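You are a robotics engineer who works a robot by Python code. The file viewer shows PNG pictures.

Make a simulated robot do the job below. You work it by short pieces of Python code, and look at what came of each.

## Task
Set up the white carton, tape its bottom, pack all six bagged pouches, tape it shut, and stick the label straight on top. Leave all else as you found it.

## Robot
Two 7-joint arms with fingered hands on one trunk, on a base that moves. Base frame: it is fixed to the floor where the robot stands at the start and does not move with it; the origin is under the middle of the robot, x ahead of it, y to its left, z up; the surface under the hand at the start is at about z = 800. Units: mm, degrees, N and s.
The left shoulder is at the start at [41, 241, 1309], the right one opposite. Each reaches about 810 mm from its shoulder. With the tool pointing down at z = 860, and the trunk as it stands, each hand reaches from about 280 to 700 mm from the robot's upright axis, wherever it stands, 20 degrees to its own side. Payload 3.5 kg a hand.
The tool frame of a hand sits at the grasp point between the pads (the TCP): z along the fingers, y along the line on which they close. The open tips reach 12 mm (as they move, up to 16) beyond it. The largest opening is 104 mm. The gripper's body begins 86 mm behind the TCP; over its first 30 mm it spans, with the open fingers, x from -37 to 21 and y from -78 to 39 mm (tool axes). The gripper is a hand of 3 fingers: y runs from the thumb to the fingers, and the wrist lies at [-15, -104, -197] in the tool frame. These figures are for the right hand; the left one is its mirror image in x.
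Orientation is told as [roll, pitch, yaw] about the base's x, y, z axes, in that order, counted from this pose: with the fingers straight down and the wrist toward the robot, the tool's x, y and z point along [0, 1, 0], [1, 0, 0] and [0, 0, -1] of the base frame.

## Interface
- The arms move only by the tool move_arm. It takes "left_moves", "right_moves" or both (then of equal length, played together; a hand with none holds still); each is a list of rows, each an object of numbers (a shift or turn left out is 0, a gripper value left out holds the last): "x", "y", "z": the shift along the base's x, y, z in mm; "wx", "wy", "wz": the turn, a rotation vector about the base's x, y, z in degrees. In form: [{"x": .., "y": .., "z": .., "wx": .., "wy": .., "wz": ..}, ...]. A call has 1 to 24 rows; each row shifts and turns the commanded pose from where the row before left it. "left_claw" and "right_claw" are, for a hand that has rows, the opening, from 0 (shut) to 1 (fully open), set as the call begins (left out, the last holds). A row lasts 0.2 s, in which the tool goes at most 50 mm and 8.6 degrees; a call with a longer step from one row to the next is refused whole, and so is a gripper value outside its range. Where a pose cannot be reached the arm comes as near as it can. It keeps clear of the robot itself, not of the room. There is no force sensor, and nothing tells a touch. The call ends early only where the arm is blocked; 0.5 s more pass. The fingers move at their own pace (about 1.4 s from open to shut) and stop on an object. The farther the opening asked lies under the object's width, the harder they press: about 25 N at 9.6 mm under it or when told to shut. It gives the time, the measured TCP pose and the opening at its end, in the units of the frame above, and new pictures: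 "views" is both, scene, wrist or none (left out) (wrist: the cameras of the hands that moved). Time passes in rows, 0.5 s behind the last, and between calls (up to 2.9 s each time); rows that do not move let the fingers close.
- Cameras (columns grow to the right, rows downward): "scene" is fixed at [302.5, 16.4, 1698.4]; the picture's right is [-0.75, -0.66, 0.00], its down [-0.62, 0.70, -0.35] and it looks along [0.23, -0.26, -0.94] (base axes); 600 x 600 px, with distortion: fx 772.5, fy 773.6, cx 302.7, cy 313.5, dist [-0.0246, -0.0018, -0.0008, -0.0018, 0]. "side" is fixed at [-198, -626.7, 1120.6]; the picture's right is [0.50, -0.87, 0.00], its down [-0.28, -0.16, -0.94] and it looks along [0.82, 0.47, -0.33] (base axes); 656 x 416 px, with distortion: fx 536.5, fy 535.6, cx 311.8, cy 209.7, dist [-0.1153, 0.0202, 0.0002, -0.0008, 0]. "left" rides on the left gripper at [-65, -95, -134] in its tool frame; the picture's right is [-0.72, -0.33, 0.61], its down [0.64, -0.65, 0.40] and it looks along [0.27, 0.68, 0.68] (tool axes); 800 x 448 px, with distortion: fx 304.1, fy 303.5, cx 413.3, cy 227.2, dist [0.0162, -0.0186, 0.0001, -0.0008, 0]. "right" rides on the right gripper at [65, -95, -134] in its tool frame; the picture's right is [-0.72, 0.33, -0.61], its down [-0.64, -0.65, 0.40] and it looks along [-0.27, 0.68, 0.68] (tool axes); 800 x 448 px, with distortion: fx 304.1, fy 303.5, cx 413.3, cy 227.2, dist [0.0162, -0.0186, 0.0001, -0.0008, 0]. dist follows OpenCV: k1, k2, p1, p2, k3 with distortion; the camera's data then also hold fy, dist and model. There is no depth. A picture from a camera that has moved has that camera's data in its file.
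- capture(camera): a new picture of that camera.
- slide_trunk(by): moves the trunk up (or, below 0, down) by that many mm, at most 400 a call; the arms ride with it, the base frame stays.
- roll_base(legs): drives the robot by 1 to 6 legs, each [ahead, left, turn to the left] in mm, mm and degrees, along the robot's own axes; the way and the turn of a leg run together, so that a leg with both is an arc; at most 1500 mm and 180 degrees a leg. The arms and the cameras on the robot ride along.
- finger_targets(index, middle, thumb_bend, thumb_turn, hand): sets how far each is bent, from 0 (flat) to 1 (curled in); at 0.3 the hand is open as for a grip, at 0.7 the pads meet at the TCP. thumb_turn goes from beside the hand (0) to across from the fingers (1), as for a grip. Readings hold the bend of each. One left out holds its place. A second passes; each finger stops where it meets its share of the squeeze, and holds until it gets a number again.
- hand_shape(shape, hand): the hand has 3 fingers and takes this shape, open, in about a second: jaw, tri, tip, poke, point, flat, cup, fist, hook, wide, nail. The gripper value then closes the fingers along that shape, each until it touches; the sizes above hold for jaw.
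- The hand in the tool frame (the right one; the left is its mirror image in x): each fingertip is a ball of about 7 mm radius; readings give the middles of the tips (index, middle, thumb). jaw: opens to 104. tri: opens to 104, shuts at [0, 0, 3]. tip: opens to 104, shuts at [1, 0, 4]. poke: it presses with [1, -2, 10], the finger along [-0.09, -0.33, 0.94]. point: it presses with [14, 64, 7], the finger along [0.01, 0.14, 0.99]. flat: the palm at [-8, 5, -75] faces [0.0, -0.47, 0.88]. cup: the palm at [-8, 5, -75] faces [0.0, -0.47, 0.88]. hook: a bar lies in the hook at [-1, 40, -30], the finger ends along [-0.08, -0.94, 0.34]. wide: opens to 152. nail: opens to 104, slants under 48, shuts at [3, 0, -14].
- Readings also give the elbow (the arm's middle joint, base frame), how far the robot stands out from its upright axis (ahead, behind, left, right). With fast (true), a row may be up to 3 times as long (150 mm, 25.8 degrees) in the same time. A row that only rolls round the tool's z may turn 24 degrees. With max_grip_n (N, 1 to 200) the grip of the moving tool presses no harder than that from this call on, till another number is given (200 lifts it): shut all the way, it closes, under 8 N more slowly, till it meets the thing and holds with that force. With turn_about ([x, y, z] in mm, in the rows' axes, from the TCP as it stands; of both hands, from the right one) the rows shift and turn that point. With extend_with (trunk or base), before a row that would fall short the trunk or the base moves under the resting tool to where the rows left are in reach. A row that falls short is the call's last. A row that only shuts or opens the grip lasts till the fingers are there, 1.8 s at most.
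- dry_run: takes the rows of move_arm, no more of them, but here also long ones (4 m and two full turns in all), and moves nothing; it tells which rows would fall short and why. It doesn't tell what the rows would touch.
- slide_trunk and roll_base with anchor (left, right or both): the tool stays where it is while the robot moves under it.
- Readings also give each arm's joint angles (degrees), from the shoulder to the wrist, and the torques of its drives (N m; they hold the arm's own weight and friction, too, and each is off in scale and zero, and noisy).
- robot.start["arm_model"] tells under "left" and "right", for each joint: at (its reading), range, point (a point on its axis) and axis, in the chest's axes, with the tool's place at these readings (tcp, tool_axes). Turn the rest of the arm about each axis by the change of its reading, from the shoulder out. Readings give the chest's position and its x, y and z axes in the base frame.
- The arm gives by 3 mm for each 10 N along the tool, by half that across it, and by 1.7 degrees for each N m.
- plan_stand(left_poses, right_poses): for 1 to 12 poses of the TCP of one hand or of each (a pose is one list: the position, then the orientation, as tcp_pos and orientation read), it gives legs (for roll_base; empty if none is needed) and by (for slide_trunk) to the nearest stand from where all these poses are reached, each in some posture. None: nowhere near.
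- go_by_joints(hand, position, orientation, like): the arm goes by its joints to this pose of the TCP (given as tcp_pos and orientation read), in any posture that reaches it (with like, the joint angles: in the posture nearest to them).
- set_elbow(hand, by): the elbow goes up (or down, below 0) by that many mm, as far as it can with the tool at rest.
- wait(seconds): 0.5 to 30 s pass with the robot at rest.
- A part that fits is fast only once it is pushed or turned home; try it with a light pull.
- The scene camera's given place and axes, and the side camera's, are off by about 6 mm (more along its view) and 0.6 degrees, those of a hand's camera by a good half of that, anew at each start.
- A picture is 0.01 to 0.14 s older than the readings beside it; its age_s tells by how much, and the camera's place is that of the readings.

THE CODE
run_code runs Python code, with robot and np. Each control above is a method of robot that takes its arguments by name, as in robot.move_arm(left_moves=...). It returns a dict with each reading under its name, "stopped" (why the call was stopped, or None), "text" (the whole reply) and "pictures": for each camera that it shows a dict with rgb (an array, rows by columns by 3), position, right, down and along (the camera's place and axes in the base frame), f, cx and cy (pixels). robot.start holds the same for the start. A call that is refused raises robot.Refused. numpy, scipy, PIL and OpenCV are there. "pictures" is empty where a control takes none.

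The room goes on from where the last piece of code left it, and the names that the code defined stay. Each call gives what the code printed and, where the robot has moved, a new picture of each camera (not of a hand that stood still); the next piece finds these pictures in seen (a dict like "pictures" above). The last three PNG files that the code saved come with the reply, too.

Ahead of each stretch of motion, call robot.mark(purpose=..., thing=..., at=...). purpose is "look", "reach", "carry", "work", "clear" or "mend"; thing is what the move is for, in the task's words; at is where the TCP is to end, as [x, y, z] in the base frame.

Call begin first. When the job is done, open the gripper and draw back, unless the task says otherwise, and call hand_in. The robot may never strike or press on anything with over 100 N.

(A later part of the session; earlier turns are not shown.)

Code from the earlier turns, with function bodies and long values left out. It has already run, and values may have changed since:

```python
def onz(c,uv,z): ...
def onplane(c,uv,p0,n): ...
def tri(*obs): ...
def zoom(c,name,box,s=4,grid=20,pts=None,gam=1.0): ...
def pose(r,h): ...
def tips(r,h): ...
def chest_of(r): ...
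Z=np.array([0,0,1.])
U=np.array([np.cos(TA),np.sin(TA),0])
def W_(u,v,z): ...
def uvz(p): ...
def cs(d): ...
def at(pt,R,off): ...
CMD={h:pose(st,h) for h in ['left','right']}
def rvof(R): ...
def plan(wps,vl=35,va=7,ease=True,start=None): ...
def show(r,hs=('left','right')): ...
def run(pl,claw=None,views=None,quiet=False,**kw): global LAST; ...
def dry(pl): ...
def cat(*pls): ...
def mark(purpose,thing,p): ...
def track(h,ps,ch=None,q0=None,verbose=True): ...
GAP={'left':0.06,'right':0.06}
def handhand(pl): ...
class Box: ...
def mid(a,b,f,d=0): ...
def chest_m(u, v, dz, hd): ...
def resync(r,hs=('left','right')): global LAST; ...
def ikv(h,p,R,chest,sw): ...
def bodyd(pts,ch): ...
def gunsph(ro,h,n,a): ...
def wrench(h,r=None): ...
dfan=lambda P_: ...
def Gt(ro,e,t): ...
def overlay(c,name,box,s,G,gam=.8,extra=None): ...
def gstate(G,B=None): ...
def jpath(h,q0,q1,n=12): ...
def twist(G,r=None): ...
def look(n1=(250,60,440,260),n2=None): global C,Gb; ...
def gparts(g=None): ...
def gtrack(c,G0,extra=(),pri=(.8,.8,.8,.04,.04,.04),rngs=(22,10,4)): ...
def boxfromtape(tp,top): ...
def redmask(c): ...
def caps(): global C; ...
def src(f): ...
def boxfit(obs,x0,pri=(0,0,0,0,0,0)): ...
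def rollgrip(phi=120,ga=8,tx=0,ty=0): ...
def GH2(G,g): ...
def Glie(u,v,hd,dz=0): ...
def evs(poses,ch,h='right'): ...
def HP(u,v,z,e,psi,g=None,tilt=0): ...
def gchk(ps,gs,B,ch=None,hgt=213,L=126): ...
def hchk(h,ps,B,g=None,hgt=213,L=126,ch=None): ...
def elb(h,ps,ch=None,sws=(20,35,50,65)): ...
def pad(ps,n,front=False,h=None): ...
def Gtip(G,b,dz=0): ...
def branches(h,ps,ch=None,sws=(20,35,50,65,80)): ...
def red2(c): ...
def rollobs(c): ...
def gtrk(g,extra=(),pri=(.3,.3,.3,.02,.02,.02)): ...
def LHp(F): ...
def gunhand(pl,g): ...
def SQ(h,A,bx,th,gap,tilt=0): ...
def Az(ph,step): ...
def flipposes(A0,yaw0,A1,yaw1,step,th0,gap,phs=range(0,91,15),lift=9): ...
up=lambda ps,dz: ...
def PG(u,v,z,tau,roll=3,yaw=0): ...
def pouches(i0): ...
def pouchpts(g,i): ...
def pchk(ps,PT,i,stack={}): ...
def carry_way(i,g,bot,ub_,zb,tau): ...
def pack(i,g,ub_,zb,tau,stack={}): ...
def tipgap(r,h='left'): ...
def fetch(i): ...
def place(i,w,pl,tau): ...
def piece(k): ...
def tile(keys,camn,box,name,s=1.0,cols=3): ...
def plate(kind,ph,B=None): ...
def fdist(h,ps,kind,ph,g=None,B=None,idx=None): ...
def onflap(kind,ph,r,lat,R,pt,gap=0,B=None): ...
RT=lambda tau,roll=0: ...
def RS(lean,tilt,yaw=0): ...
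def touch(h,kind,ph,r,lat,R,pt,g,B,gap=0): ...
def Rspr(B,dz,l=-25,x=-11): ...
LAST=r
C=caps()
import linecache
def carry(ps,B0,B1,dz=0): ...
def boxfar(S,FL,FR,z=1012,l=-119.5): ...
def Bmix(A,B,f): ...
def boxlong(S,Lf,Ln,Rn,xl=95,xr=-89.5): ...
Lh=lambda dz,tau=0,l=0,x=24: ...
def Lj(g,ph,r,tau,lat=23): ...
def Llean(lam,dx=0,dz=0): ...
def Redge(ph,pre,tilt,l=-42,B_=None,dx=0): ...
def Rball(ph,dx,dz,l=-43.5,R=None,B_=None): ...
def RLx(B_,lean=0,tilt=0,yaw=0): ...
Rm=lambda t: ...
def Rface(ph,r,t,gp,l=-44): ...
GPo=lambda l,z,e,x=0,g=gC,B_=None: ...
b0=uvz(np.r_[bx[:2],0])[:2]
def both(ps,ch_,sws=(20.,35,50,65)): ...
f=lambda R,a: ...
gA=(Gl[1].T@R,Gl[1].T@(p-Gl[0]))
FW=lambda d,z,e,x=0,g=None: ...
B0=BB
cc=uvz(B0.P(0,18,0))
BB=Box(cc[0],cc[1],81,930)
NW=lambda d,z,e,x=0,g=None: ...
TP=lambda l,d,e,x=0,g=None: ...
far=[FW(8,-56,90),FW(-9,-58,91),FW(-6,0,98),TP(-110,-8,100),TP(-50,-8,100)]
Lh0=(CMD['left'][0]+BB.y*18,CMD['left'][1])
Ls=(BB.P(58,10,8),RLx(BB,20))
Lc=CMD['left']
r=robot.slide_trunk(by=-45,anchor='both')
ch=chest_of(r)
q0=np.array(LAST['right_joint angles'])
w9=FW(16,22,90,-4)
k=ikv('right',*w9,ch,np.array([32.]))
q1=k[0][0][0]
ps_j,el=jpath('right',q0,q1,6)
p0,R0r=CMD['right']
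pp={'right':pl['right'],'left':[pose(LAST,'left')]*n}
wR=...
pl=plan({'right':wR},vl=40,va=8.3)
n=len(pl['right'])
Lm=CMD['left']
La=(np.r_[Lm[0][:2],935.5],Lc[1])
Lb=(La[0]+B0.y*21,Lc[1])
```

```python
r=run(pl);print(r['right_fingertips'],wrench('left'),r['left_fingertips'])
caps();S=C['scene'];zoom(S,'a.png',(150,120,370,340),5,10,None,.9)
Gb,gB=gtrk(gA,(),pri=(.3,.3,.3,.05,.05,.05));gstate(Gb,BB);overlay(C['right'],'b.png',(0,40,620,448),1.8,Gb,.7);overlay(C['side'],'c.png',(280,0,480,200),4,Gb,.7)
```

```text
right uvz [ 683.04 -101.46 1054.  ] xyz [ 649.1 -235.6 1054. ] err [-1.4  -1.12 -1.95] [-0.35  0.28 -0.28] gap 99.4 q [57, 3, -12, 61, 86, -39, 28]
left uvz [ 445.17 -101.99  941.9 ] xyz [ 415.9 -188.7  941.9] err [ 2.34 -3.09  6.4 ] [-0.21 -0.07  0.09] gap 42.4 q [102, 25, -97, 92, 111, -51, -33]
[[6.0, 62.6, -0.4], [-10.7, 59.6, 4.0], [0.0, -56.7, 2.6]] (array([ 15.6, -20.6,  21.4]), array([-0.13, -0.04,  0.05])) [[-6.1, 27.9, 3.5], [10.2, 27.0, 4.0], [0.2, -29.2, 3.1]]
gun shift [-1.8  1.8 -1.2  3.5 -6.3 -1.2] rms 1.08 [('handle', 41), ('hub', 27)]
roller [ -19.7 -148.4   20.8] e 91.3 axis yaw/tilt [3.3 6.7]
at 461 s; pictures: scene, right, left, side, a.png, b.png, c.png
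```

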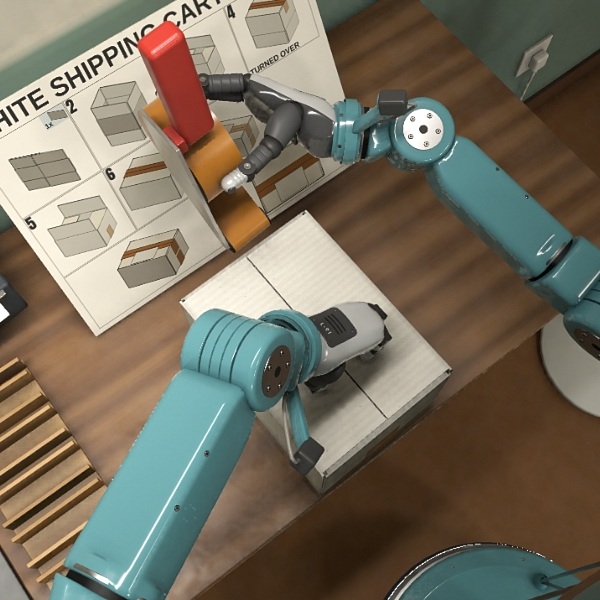

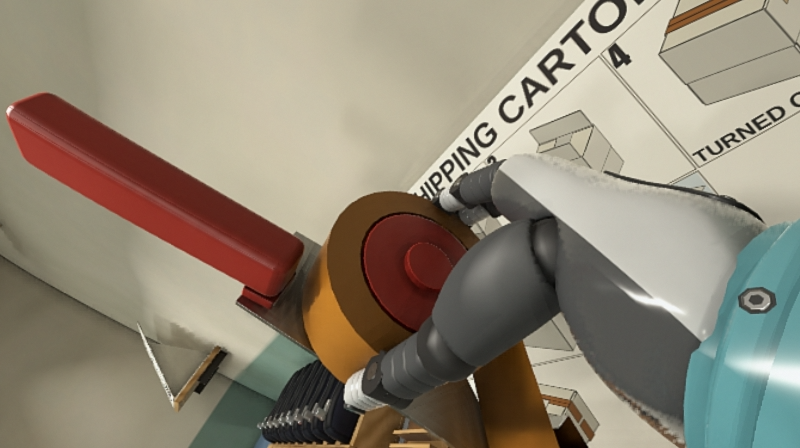

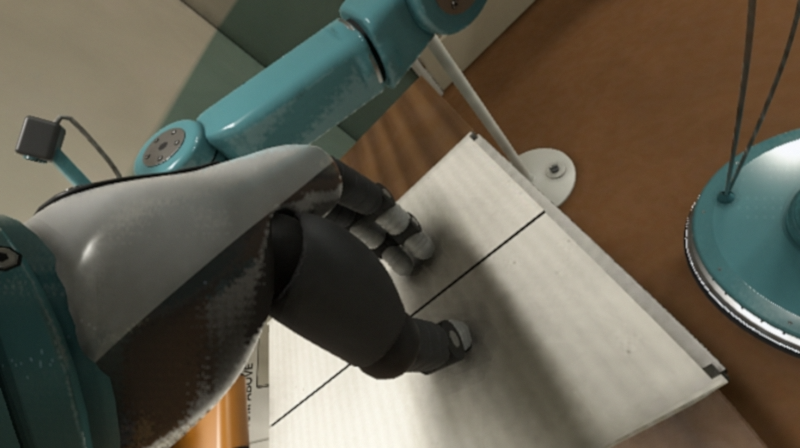

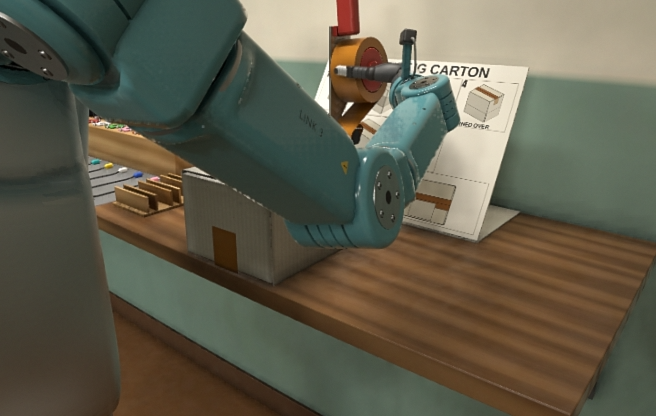

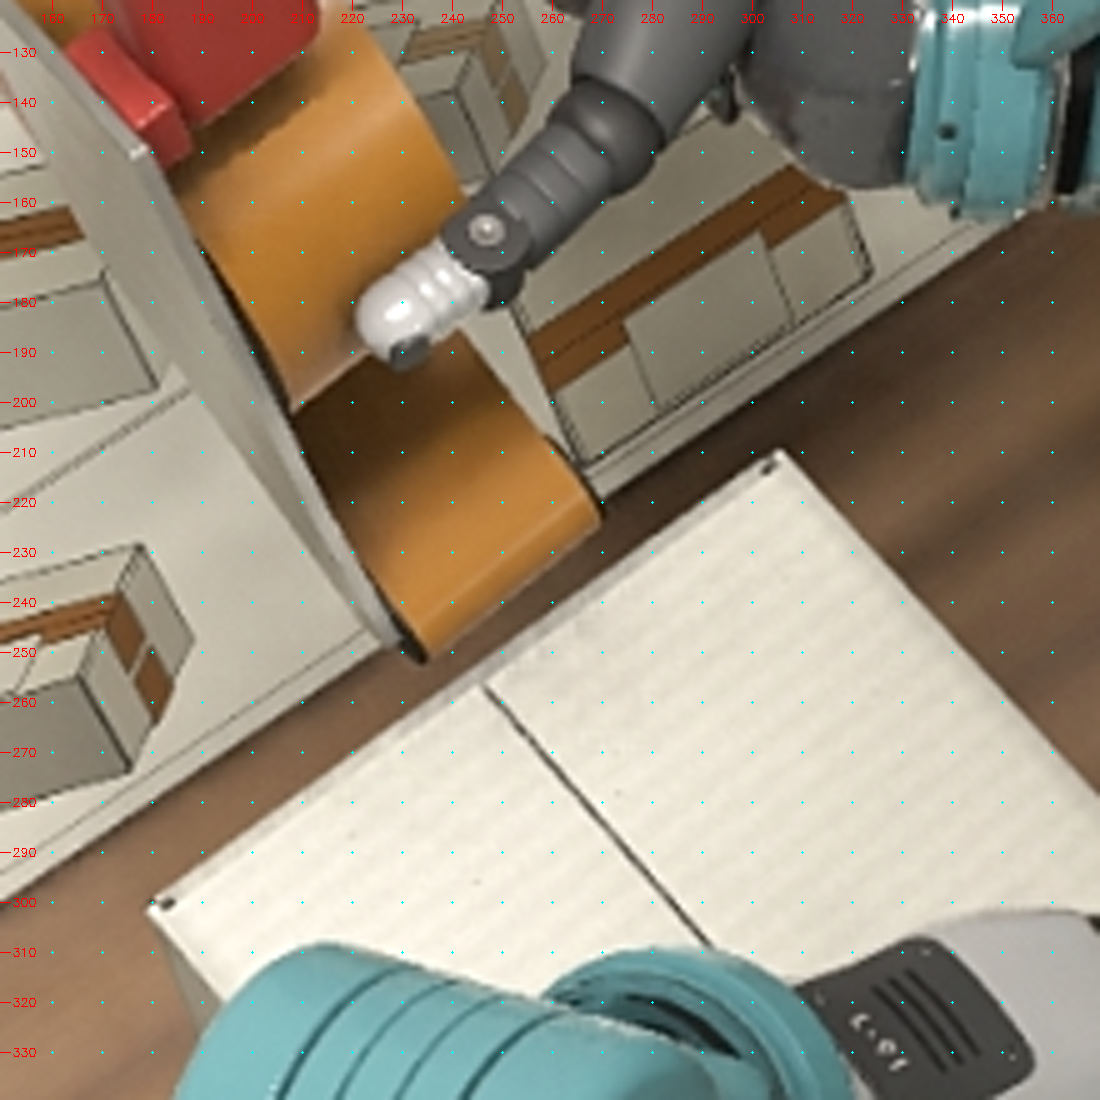

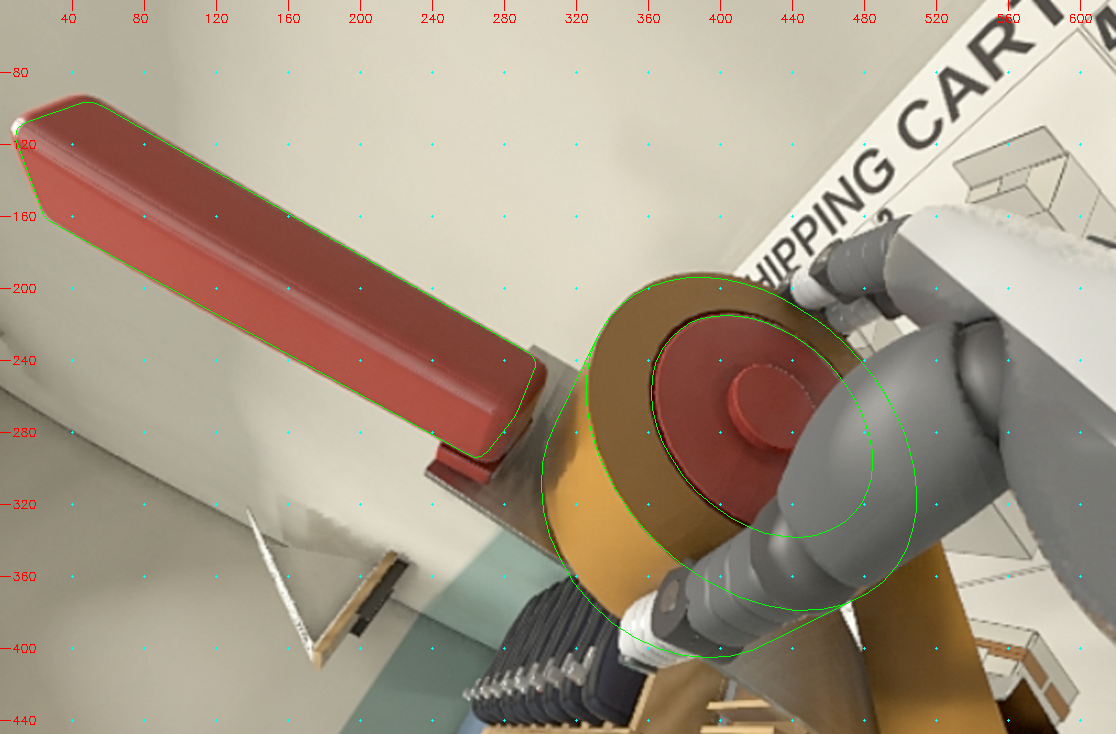

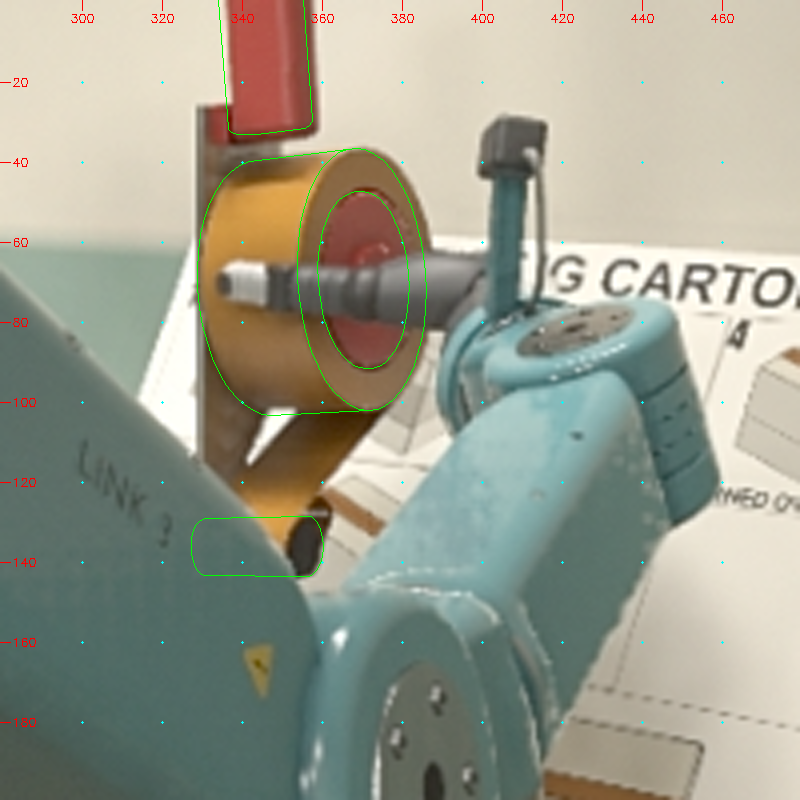

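```python
S=C['scene'];P49=dict(C)
sf=onz(S,(246.3,256.5),930.5);print(B0.loc(sf).round(1),[B0.loc(onz(S,q,930)).round(1) for q in ((305.3,209.3),(178.8,301.3))])
BB=B0
ex=[(S,'roller',[(233.8,252),(270,222.8),(251.5,237.8),(261.5,208)]),(C['side'],(0,0,25),(355,136)),(C['side'],'handle',[(357.3,15),(358.5,33),(337,10),(337.7,33)])]
Gb,gB=gtrk(gB,ex,pri=(.3,.3,.3,.05,.05,.05));gstate(Gb,BB);overlay(S,'a.png',(120,10,320,270),4,Gb,.8)
pC,RC=CMD['right'];gC2=(Gb[1].T@RC,Gb[1].T@(pC-Gb[0]));print(gC2);gA=gC2;ch=chest_of(LAST)
for e in (86,88,91):
  for dp in (-40,-56):
    ps=[FW(7,dp,e),FW(0,dp,e),FW(-8,dp,e)];print(e,dp,evs(ps,ch),end=' ');hchk('right',ps,BB,1,hgt=129,L=122);gchk(ps[:2],[gA],BB,hgt=129,L=122)
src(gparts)
```

```text
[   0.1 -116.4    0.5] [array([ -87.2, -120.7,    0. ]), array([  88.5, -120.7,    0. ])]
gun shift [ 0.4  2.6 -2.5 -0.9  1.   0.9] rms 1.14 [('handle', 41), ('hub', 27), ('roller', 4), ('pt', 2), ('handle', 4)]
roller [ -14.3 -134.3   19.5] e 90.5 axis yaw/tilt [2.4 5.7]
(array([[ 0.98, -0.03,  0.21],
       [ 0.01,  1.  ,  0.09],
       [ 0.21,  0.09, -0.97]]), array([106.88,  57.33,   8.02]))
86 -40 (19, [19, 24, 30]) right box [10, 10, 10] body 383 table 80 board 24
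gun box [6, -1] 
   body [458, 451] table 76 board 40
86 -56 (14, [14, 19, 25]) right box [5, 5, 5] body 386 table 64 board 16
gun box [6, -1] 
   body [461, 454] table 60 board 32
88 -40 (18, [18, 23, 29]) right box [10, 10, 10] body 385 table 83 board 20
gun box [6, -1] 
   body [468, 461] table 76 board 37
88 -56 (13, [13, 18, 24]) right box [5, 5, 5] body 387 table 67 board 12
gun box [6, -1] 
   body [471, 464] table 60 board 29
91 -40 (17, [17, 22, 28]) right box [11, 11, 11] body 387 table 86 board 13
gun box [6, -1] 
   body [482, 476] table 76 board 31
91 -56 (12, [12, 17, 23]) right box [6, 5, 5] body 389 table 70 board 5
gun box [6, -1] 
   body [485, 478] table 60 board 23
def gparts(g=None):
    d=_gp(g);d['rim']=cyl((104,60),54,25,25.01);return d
at 461 s; pictures: a.png
```

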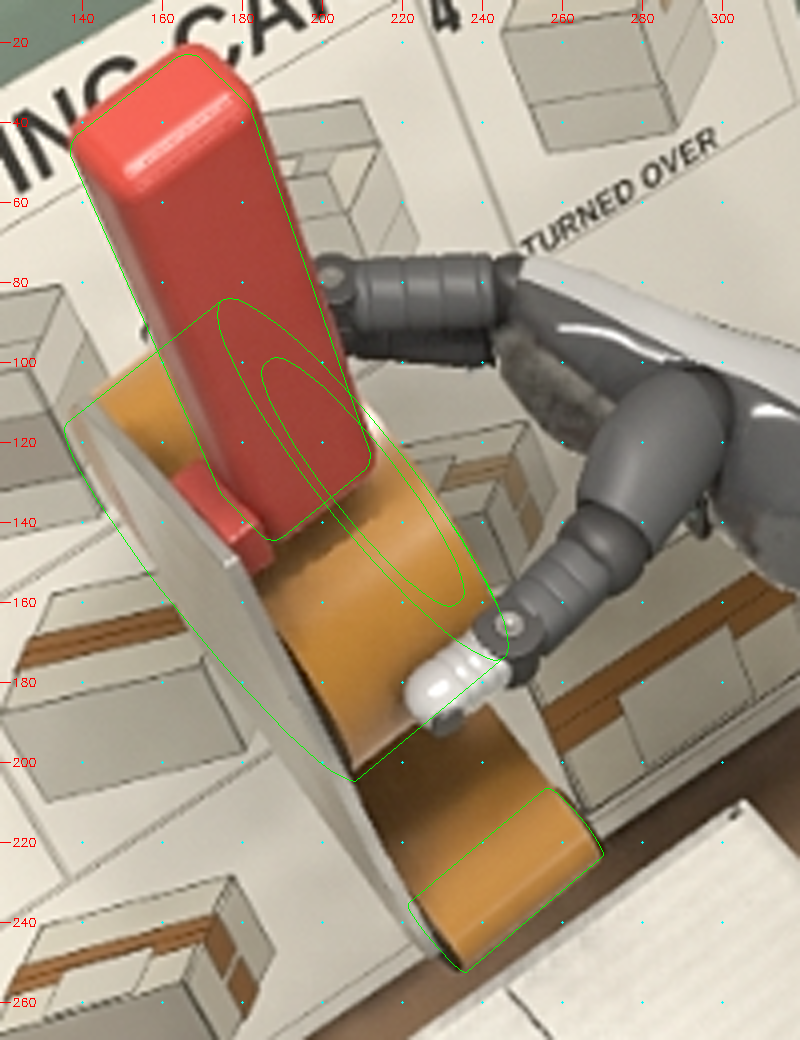

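```python
p_,e=tri((S,(177,149.5)),(C['right'],(237,303)),(C['side'],(329.5,26)));print(((p_-Gb[0])@Gb[1]).round(1),e)
q=onplane(S,(227.5,249),Gb[0]-Gb[1][:,2]*28.5,Gb[1][:,2]);print(((q-Gb[0])@Gb[1]).round(1))
wR=[FW(8,4,89),FW(6,-30,88),FW(4,-55,88)]
pa=plan({'right':wR},vl=20,va=4,ease=False);pb={'right':[FW(-1,-56,88.5),FW(-5,-56,89),FW(-8.5,-56,89.5)]};pl=cat(pa,pb);n=len(pl['right'])
L1=up(CMD['left'],-1.5);L1=(L1[0]-B0.y*2,L1[1]);pl['left']=pad([L1],n);gchk(pl['right'],[gA],BB,hgt=129,L=122);hchk('right',pl['right'],BB,1,hgt=129,L=122);d=dry(pl)
```

```text
[179.5  21.  -25.8] [0.95 1.89 1.39]
[ -2.4  -2.4 -28.5]
gun box [8, 7, 6, 4, 3, -2, -6, -9] 
   body [468, 468, 466, 466, 468, 465, 464, 463] table 60 board 32
right box [53, 37, 23, 12, 5, 5, 5, 5] body 388 table 67 board 15
every row is in reach
left fingertips at the last pose, as now bent (base frame): [[405.0, -212.0, 924.0], [422.0, -215.0, 924.0], [421.0, -157.0, 925.0]]
right fingertips at the last pose, as now bent (base frame): [[701.0, -248.0, 984.0], [700.0, -240.0, 968.0], [586.0, -216.0, 982.0]]
at 461 s; pictures: scene, side
```

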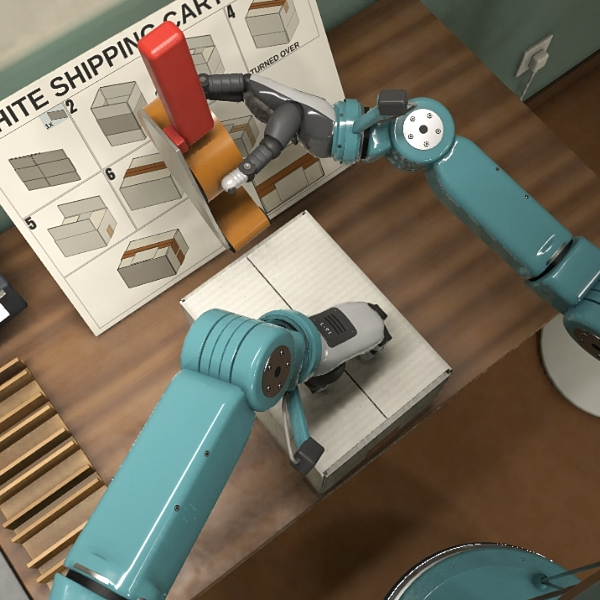

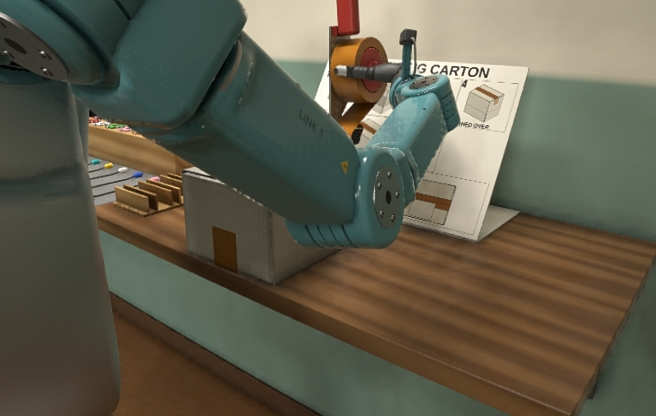

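```python
prev=C['right'];mark('work','tape end on the far wall of the carton',pl['right'][-1][0]);r=run(pl);print(wrench('right'),wrench('left'),r['right_fingertips'])
caps();Gb,gB=gtrk(gB,(),pri=(.5,.5,.5,.05,.05,.05));gstate(Gb,BB);S=C['scene']
a=np.hstack([prev['rgb'][330:448,470:650],C['right']['rgb'][330:448,470:650]]);zoom(a,'a.png',(0,0,360,118),3.5,0,None,.5)
overlay(S,'b.png',(150,60,350,320),4,Gb,.8)
```

```text
right uvz [ 674.43 -100.25  980.2 ] xyz [ 640.9 -232.7  980.2] err [ 0.94 -1.19 -1.18] [-0.52 -0.9  -0.43] gap 98.4 q [51, 0, -9, 51, 109, -38, -2]
left uvz [ 445.62 -102.21  941.7 ] xyz [ 416.3 -189.   941.7] err [ 0.77 -3.07  7.7 ] [0.13 0.18 0.09] gap 42.6 q [102, 24, -97, 92, 112, -52, -33]
(array([ 7.2, -4.3, -7.1]), array([-0.31, -0.53, -0.25])) (array([  5. , -20.4,  25.6]), array([0.08, 0.11, 0.05])) [[7.4, 62.8, -0.2], [-10.6, 61.9, 3.3], [-5.9, -54.9, 1.8]]
gun shift [-0.9  0.1  1.2  0.5 -2.5  3.5] rms 0.4 [('handle', 42), ('hub', 27)]
roller [  -6.2 -137.   -60.4] e 84.7 axis yaw/tilt [0.2 2.6]
at 463 s; pictures: scene, right, side, a.png, b.png
```

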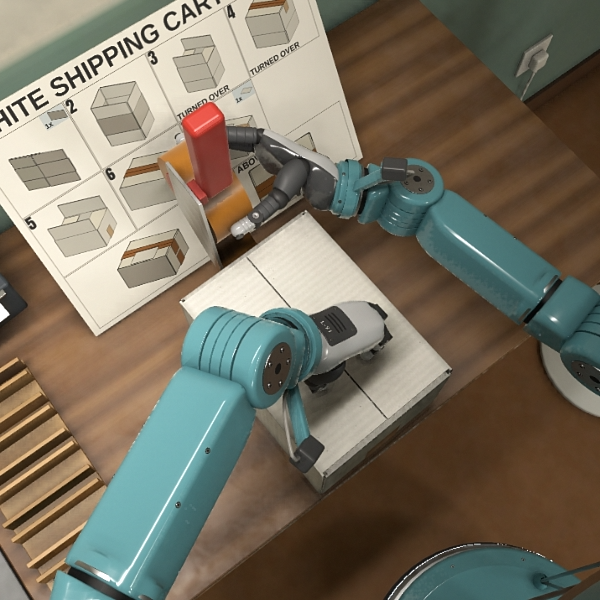

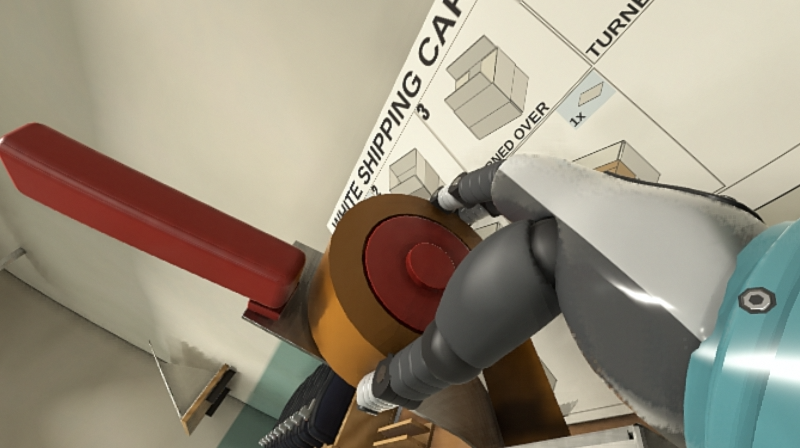

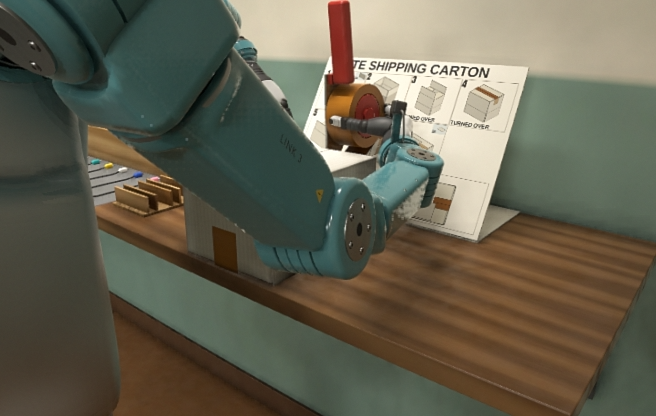

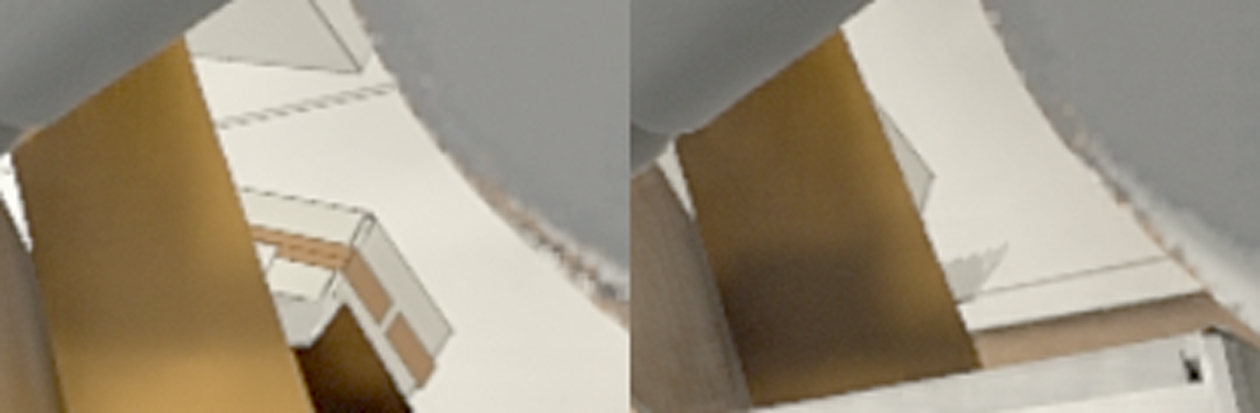

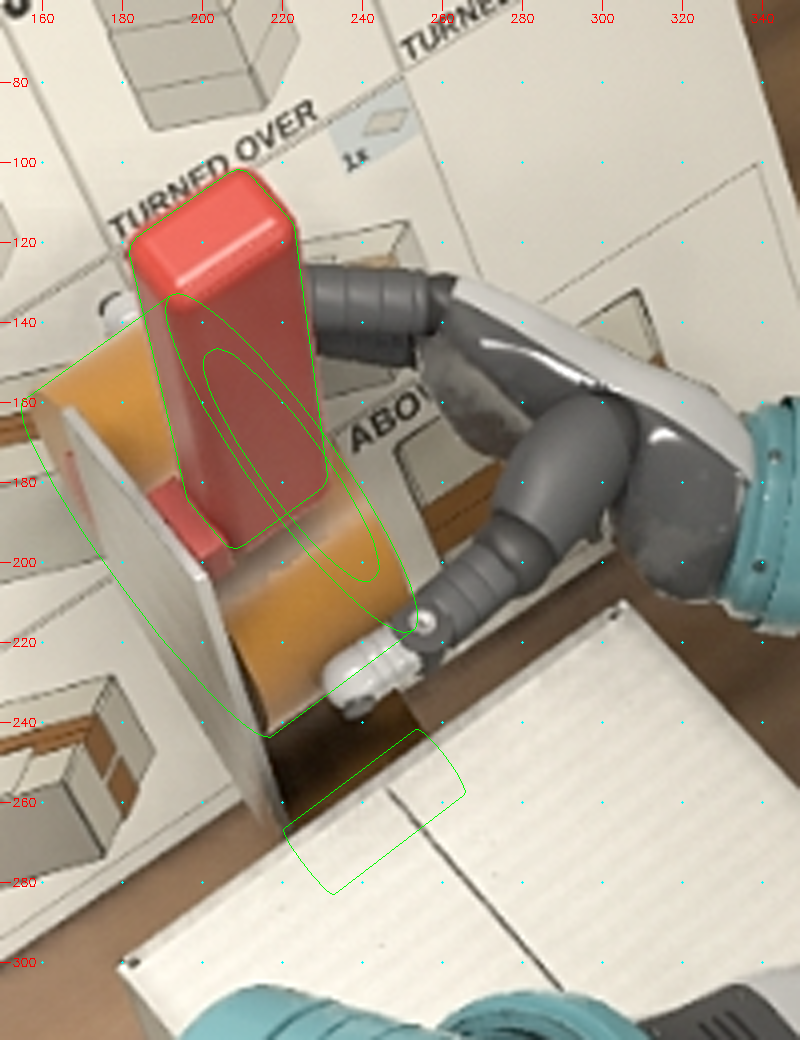

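```python
def CO(phi,d,e,sg=-1,x=0):
    c,s=cs(phi);return GH2(Gt(BB.P(x,sg*(120.5+(13.5+d)*c),-1.5+(13.5+d)*s),e,BB.y),gA)
TP=lambda l,d,e,x=0,g=None: GH2(Gt(BB.P(x,l,12+d),e,BB.y),g or gA)
rows=[FW(-8.5,-48,90.5,.5),FW(-8.5,-37,92,1),FW(-8.5,-26,93.5,1.5),FW(-8.5,-15,95,2),FW(-8.5,-6,96.5,2),CO(8,-8.3,97.5,x=2),CO(40,-7.5,98.5,x=2),CO(75,-7,99.5,x=2),TP(-113,-7,100,2),TP(-104,-7,100,2),TP(-92,-7,100,2)]
pl={'right':rows};pp={'right':rows+[TP(-30,-7,100,2)],'left':[pose(LAST,'left')]*(len(rows)+1)};GAP.update(left=.4,right=1);handhand(pp);gunhand(pp,gA);hchk('right',rows,BB,1,hgt=129,L=122);track('right',pp['right'])
mark('work','tape along the top seam of the carton',TP(-30,-7,100,2)[0]);r=run(pl);print(wrench('right'),wrench('left'),r['right_fingertips'])
caps();Gb,gB=gtrk(gB,(),pri=(.5,.5,.5,.05,.05,.05));gstate(Gb,BB);S=C['scene'];overlay(S,'a.png',(150,90,350,340),4,Gb,.8)
```

```text
hand-hand [105, 103, 102, 101, 102, 104, 104, 104, 99, 94, 88, 49]
gun-left hand [140, 144, 144, 142, 141, 141, 140, 137, 128, 119, 107, 46]
right box [7, 11, 17, 25, 32, 36, 39, 41, 41, 41, 41] body 354 table 78 board 23
right [(10, 23, 5), (15, 26, 5), (20, 28, 5), (25, 30, 5), (30, 32, 4), (30, 32, 4), (30, 32, 3), (30, 33, 4), (30, 33, 5), (30, 34, 4), (30, 35, 5), (25, 36, 21)] [ 39.  13. -23.  92.  66. -28.  69.]
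right uvz [ 658.08  -97.15 1032.2 ] xyz [ 625.5 -226.4 1032.2] err [-0.08  0.81  1.9 ] [-0.02  0.56 -0.2 ] gap 98.8 q [51, 12, -28, 73, 84, -26, 53]
(array([-1.6,  2. , 12. ]), array([-0.01,  0.33, -0.12])) (array([  0.4, -19.8,  26. ]), array([0.01, 0.06, 0.17])) [[4.0, 62.0, 0.9], [-12.0, 58.7, 4.8], [4.1, -56.4, 2.3]]
gun shift [-0.4 -0.7  0.3  1.4  2.4 -6. ] rms 3.63 [('handle', 41), ('hub', 27)]
roller [  0.3 -88.4  11.3] e 102.8 axis yaw/tilt [ 1.9 -0.5]
at 466 s; pictures: scene, right, side, a.png
```

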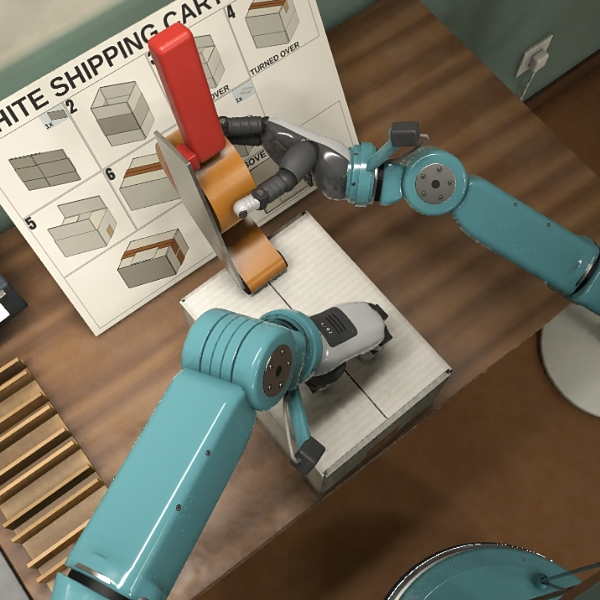

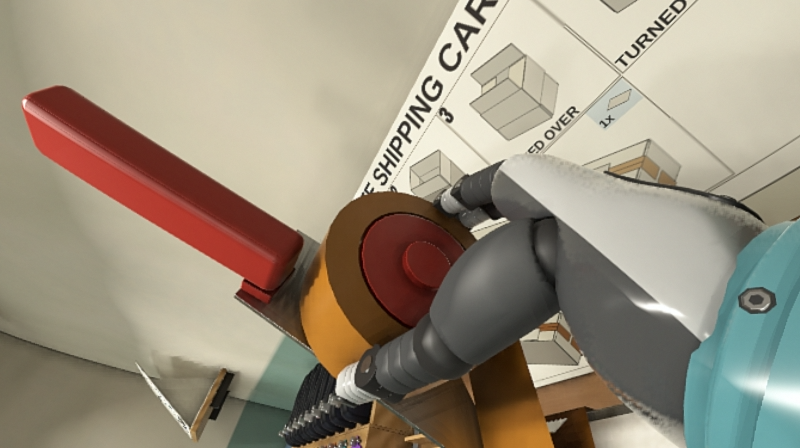

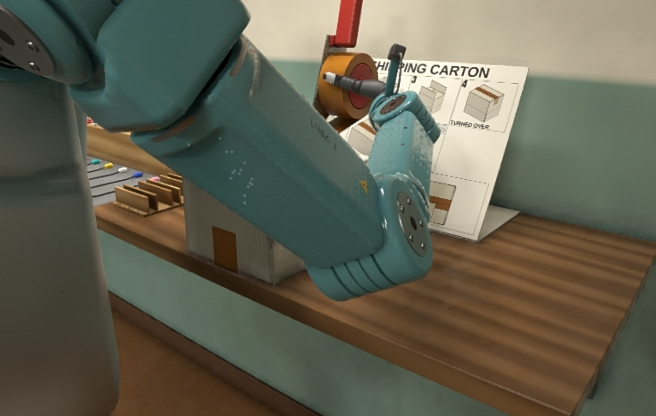

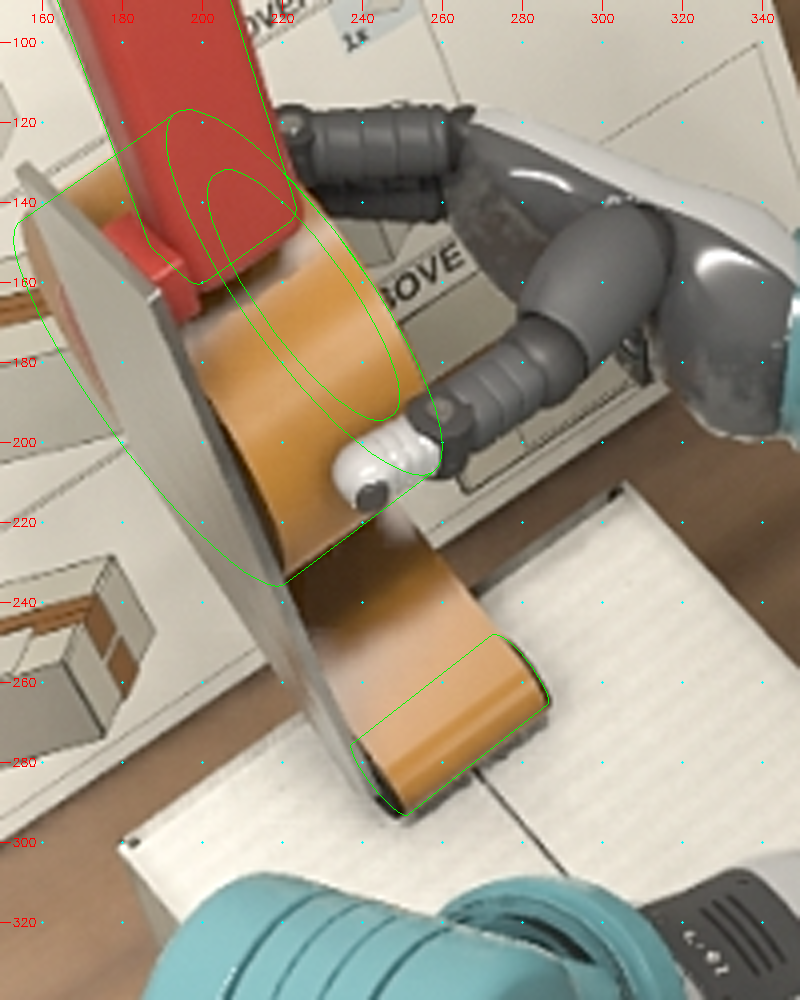

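```python
rows=[TP(-88,-9.5,100,2),TP(-76,-9.5,99.5,2),TP(-62,-9.5,99,2),TP(-48,-9.5,98.5,2),TP(-34,-9.5,98,2),TP(-24,-9.5,97.5,2)]
r=run({'right':rows});print(wrench('right'),wrench('left'),r['right_fingertips'])
caps();Gb,gB=gtrk(gB,(),pri=(.5,.5,.5,.05,.05,.05));gstate(Gb,BB);S=C['scene'];overlay(S,'a.png',(170,140,370,360),4.5,Gb,.8)
```

```text
right uvz [ 585.77 -101.86 1033.4 ] xyz [ 553.7 -216.6 1033.4] err [-0.54 -0.69  2.42] [ 0.19  1.11 -0.16] gap 98.8 q [39, 16, -27, 95, 65, -25, 72]
(array([-3.3, -3.6, 16.3]), array([ 0.11,  0.65, -0.09])) (array([  0.4, -20.5,  26. ]), array([-0.05,  0.07,  0.17])) [[5.5, 63.2, -0.6], [-10.8, 59.2, 5.1], [4.6, -56.0, 2.6]]
gun shift [2.7 0.2 0.7 0.  1.  0.3] rms 3.3 [('handle', 43), ('hub', 26)]
roller [  0.1 -20.2  12.1] e 100.6 axis yaw/tilt [ 1.8 -1.5]
at 467 s; pictures: scene, right, side, a.png
```

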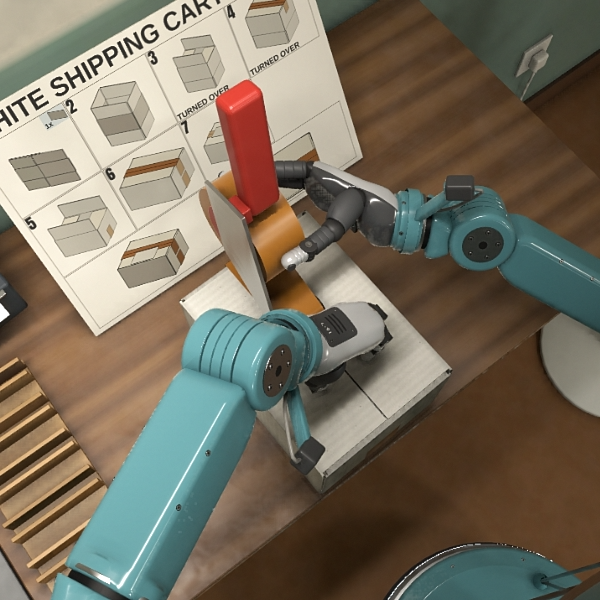

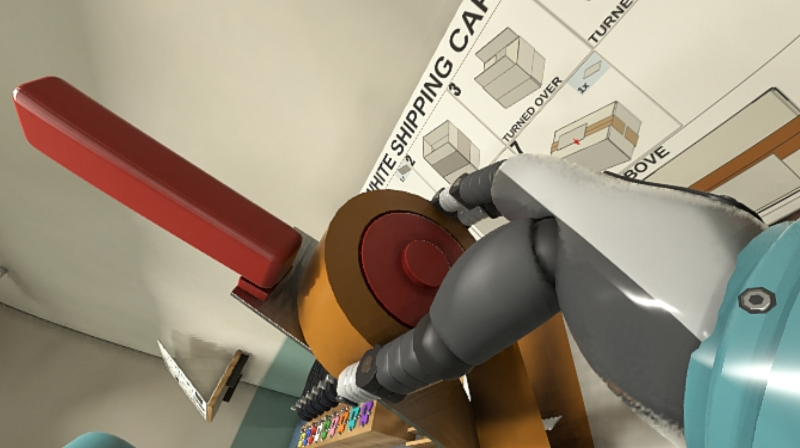

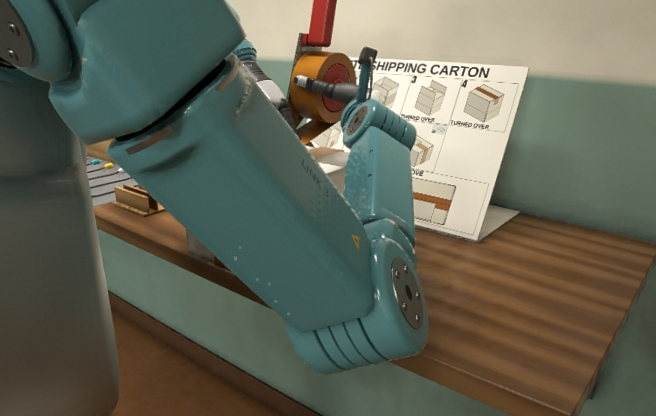

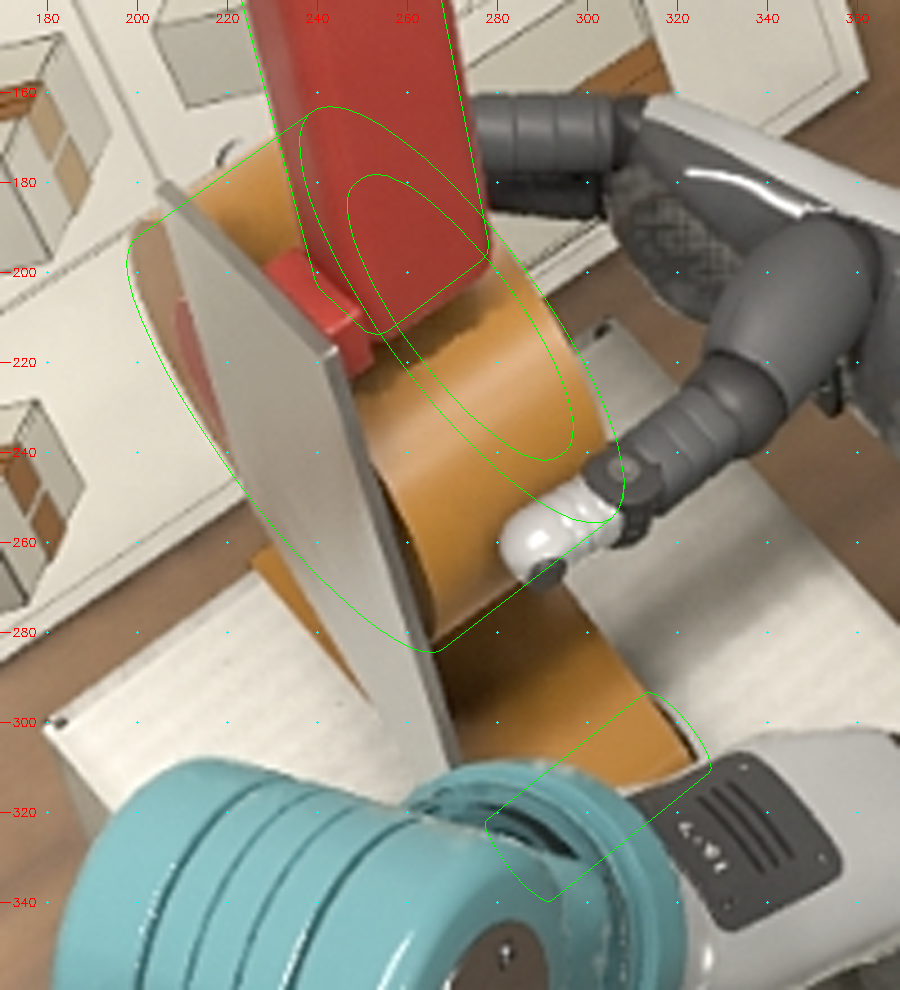

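```python
print([BB.loc(onz(S,q,930.5)).round(1) for q in ((225,265),(251,295.5))])
Rc,Lc=CMD['right'],CMD['left'];mark('work','tape along the top seam of the carton',Rc[0])
r=robot.roll_base(legs=[[-75,0,0]],anchor='both');resync(r);show(r);print(r['stopped'],r['robot x, y, heading'],pose(r,'right')[0]-Rc[0],rvof(pose(r,'right')[1]@Rc[1].T),BB.loc(tips(r,'left')).round(1),r['right_fingertips'])
caps();Gb,gB=gtrk(gB,(),pri=(.5,.5,.5,.05,.05,.05));gstate(Gb,BB);S=C['scene'];print([BB.loc(onz(S,q,930)).round(1) for q in ((178.8,301.3),(452,369.5))]);zoom(S,'a.png',(160,180,480,500),3,20,[BB.P(x,l,0) for x in (-88,88) for l in (-120.6,120.6)],.9)
```

```text
[array([  24.4, -123. ,    0.5]), array([ 24.5, -77. ,   0.5])]
left uvz [ 444.61 -103.23  942.2 ] xyz [ 415.1 -189.8  942.2] err [0. 0. 0.] [0. 0. 0.] gap 43.1 q [99, 16, -93, 67, 118, -60, -49]
right uvz [ 585.3  -101.55 1033.3 ] xyz [ 553.3 -216.2 1033.3] err [0. 0. 0.] [0. 0. 0.] gap 98.8 q [52, 12, -29, 71, 89, -24, 48]
None [-135.1, -115.7, -6.4] [-0.94 -0.29  2.32] [ 0.19  1.52 -0.14] [[-29.9  52.9   8.8]
 [-29.   36.6   8.3]
 [ 27.   46.4   9.4]] [[6.4, 61.5, -0.3], [-9.9, 59.5, 4.5], [3.4, -55.9, 1.6]]
Traceback (most recent call last):
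  File "code327", line 4, in <module>
    caps();Gb,gB=gtrk(gB,(),pri=(.5,.5,.5,.05,.05,.05));gstate(Gb,BB);S=C['scene'];print([BB.loc(onz(S,q,930)).round(1) for q in ((178.8,301.3),(452,369.5))]);zoom(S,'a.png',(160,180,480,500),3,20,[BB.P(x,l,0) for x in (-88,88) for l in (-120.6,120.6)],.9)
    ~~~~^^
  File "code164", line 7, in caps
    C={k:corr(k,robot.capture(camera=k)['pictures'][k]) for k in ('scene','side','right','left')};return C
         ~~~~^^^^^^^^^^^^^^^^^^^^^^^^^^^^^^^^^^^^^^^^^^
  File "code7", line 6, in corr
    R=Rc(c);d=dict(c);d['position']=np.array(c['position'],float)+R@x[:3];R=R@rv(x[3:])
TypeError: 'tuple' object is not callable
at 470 s; pictures: scene, side
```

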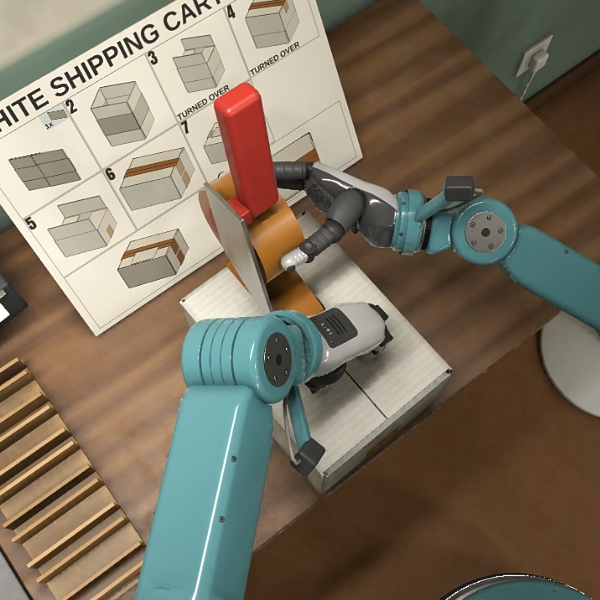

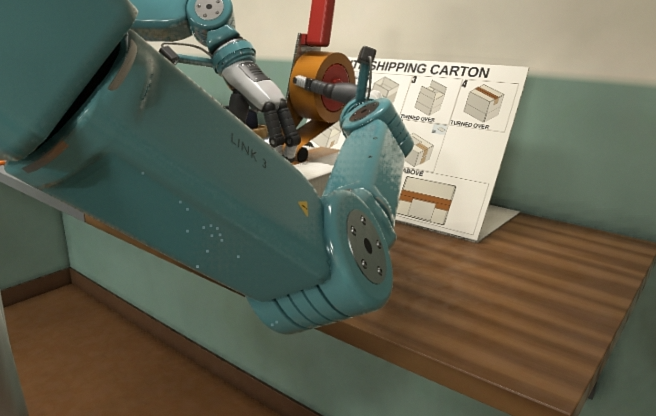

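```python
import ast, builtins
Rcmd=Rc
ks=sorted([k for k in linecache.cache if k.startswith('code')],key=lambda k:int(k[4:]))
defs={}
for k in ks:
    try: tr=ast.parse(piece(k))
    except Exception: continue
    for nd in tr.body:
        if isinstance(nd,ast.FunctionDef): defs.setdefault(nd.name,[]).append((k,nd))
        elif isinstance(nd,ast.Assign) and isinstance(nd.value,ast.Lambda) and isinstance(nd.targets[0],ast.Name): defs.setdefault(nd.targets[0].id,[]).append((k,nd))
print([(nm,v[-1][0]) for nm,v in defs.items() if not callable(globals().get(nm))])
print([(nm,[x[0] for x in v]) for nm,v in defs.items() if int(v[-1][0][4:])>260 and int(v[0][0][4:])<=260])
print([(k,ast.unparse(nd)) for k,nd in defs['Rc']])
exec(ast.unparse(defs['Rc'][0][1]))
```

```text
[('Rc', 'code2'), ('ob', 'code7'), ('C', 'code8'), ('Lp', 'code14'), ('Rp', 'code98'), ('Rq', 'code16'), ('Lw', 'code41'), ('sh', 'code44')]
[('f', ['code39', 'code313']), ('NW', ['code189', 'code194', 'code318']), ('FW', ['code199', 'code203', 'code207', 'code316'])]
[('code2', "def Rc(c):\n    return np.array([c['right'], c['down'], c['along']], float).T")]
at 470 s; pictures: none, as the robot has not moved
```

```python
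caps();Gb,gB=gtrk(gB,(),pri=(.5,.5,.5,.05,.05,.05));gstate(Gb,BB);S=C['scene'];zoom(S,'a.png',(160,180,480,500),3,20,[BB.P(x,l,0) for x in (-88,88) for l in (-120.6,120.6)],.9)
ch=chest_of(LAST);FT4=np.array([2.4,27.5,3.8])
def Lside(x,l,dz,lean=30): return at(BB.P(x,l,7+dz),RLx(BB,lean,0,0),FT4)
L_=CMD['left'];wL=[up(L_,10),Lside(2,46,22,8),Lside(32,44,24,19),Lside(53,42,14,28),Lside(56,42,0),Lside(56,42,-7)]
print([BB.loc(p+R@np.array([0,-29.2,3])).round().tolist() for p,R in wL],evs(wL,ch,'left'));hchk('left',wL,BB,.4,hgt=129,L=122)
NW=lambda d,z,e,x=0,g=None: GH2(Gt(BB.P(x,122+12+d,z),e,BB.y),g or gA)
top=[TP(l,-9.5,e,2) for l,e in ((-22,97.5),(-8,95),(10,91),(30,86),(50,81),(70,75),(88,69),(103,63),(114,57))]
nr=[CO(72,-9,50,1,2),CO(45,-8.5,43,1,2),CO(18,-8,36,1,2),NW(-8,-6,30,2),NW(-8,-18,25,2),NW(-8,-31,21,2),NW(-8,-44,19,2),NW(-8,-58,18,2)]
pp={'right':top+nr,'left':[Lside(56,42,0)]*17};GAP.update(left=.4,right=1);handhand(pp);gunhand(pp,gA);gchk(pp['right'],[gA],BB,hgt=129,L=122);hchk('right',pp['right'],BB,1,hgt=129,L=122);track('right',pp['right']);elb('right',pp['right'][8::4])
gunhand({'left':wL,'right':[CMD['right']]*6},gB)
```

```text
gun shift [ 0.2 -0.5  0.1  0.8 -0.7  0.2] rms 3.07 [('handle', 43), ('hub', 26)]
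roller [ -1.8 -19.   12.5] e 100.7 axis yaw/tilt [ 2.7 -1. ]
[[27.0, 47.0, 19.0], [58.0, 48.0, 22.0], [86.0, 46.0, 13.0], [103.0, 44.0, -5.0], [106.0, 44.0, -21.0], [106.0, 44.0, -28.0]] (38, [38, 47, 54, 52, 48, 47])
left box [9, 12, 4, 4, -1, -8] body 289 table 92 board 250
hand-hand [86, 76, 66, 62, 63, 72, 86, 91, 95, 104, 113, 123, 128, 129, 129, 128, 126]
gun-left hand [47, 36, 25, 19, 19, 18, 21, 32, 42, 51, 56, 60, 63, 67, 71, 74, 79]
gun box [-10, -10, -10, -10, -10, -10, -10, -10, -10, -10, -10, -9, -9, -9, -9, -9, -9] 
   body [446, 432, 404, 360, 316, 268, 223, 182, 147, 113, 87, 66, 52, 43, 39, 38, 39] table 58 board 143
right box [39, 39, 38, 36, 35, 32, 29, 30, 34, 39, 40, 40, 40, 40, 40, 41, 41] body 157 table 6 board 123
right [(30, 34, 5), (30, 36, 5), (30, 37, 6), (30, 38, 6), (25, 36, 7), (20, 34, 11), (15, 31, 11), (10, 28, 10), (5, 24, 9), (5, 24, 12), (5, 25, 10), (5, 25, 9), (5, 25, 8), (5, 24, 7), (5, 24, 5), (5, 24, 3), (5, 24, 3)] [ 13.   2. -12.  87. 137. -76. -78.]
   [([67, -426, 866], 311, 34), ([93, -472, 887], 274, 35), ([124, -508, 918], 223, 35), ([157, -533, 957], 179, 35)]
   [([50, -426, 862], 320, 35), ([77, -469, 880], 288, 41), ([109, -503, 907], 238, 41), ([145, -526, 942], 194, 41)]
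   [([53, -416, 861], 329, 34), ([77, -453, 875], 300, 42), ([107, -482, 897], 256, 49), ([141, -501, 924], 217, 49)]
gun-left hand [37, 38, 39, 45, 47, 46]
at 470 s; pictures: a.png
```

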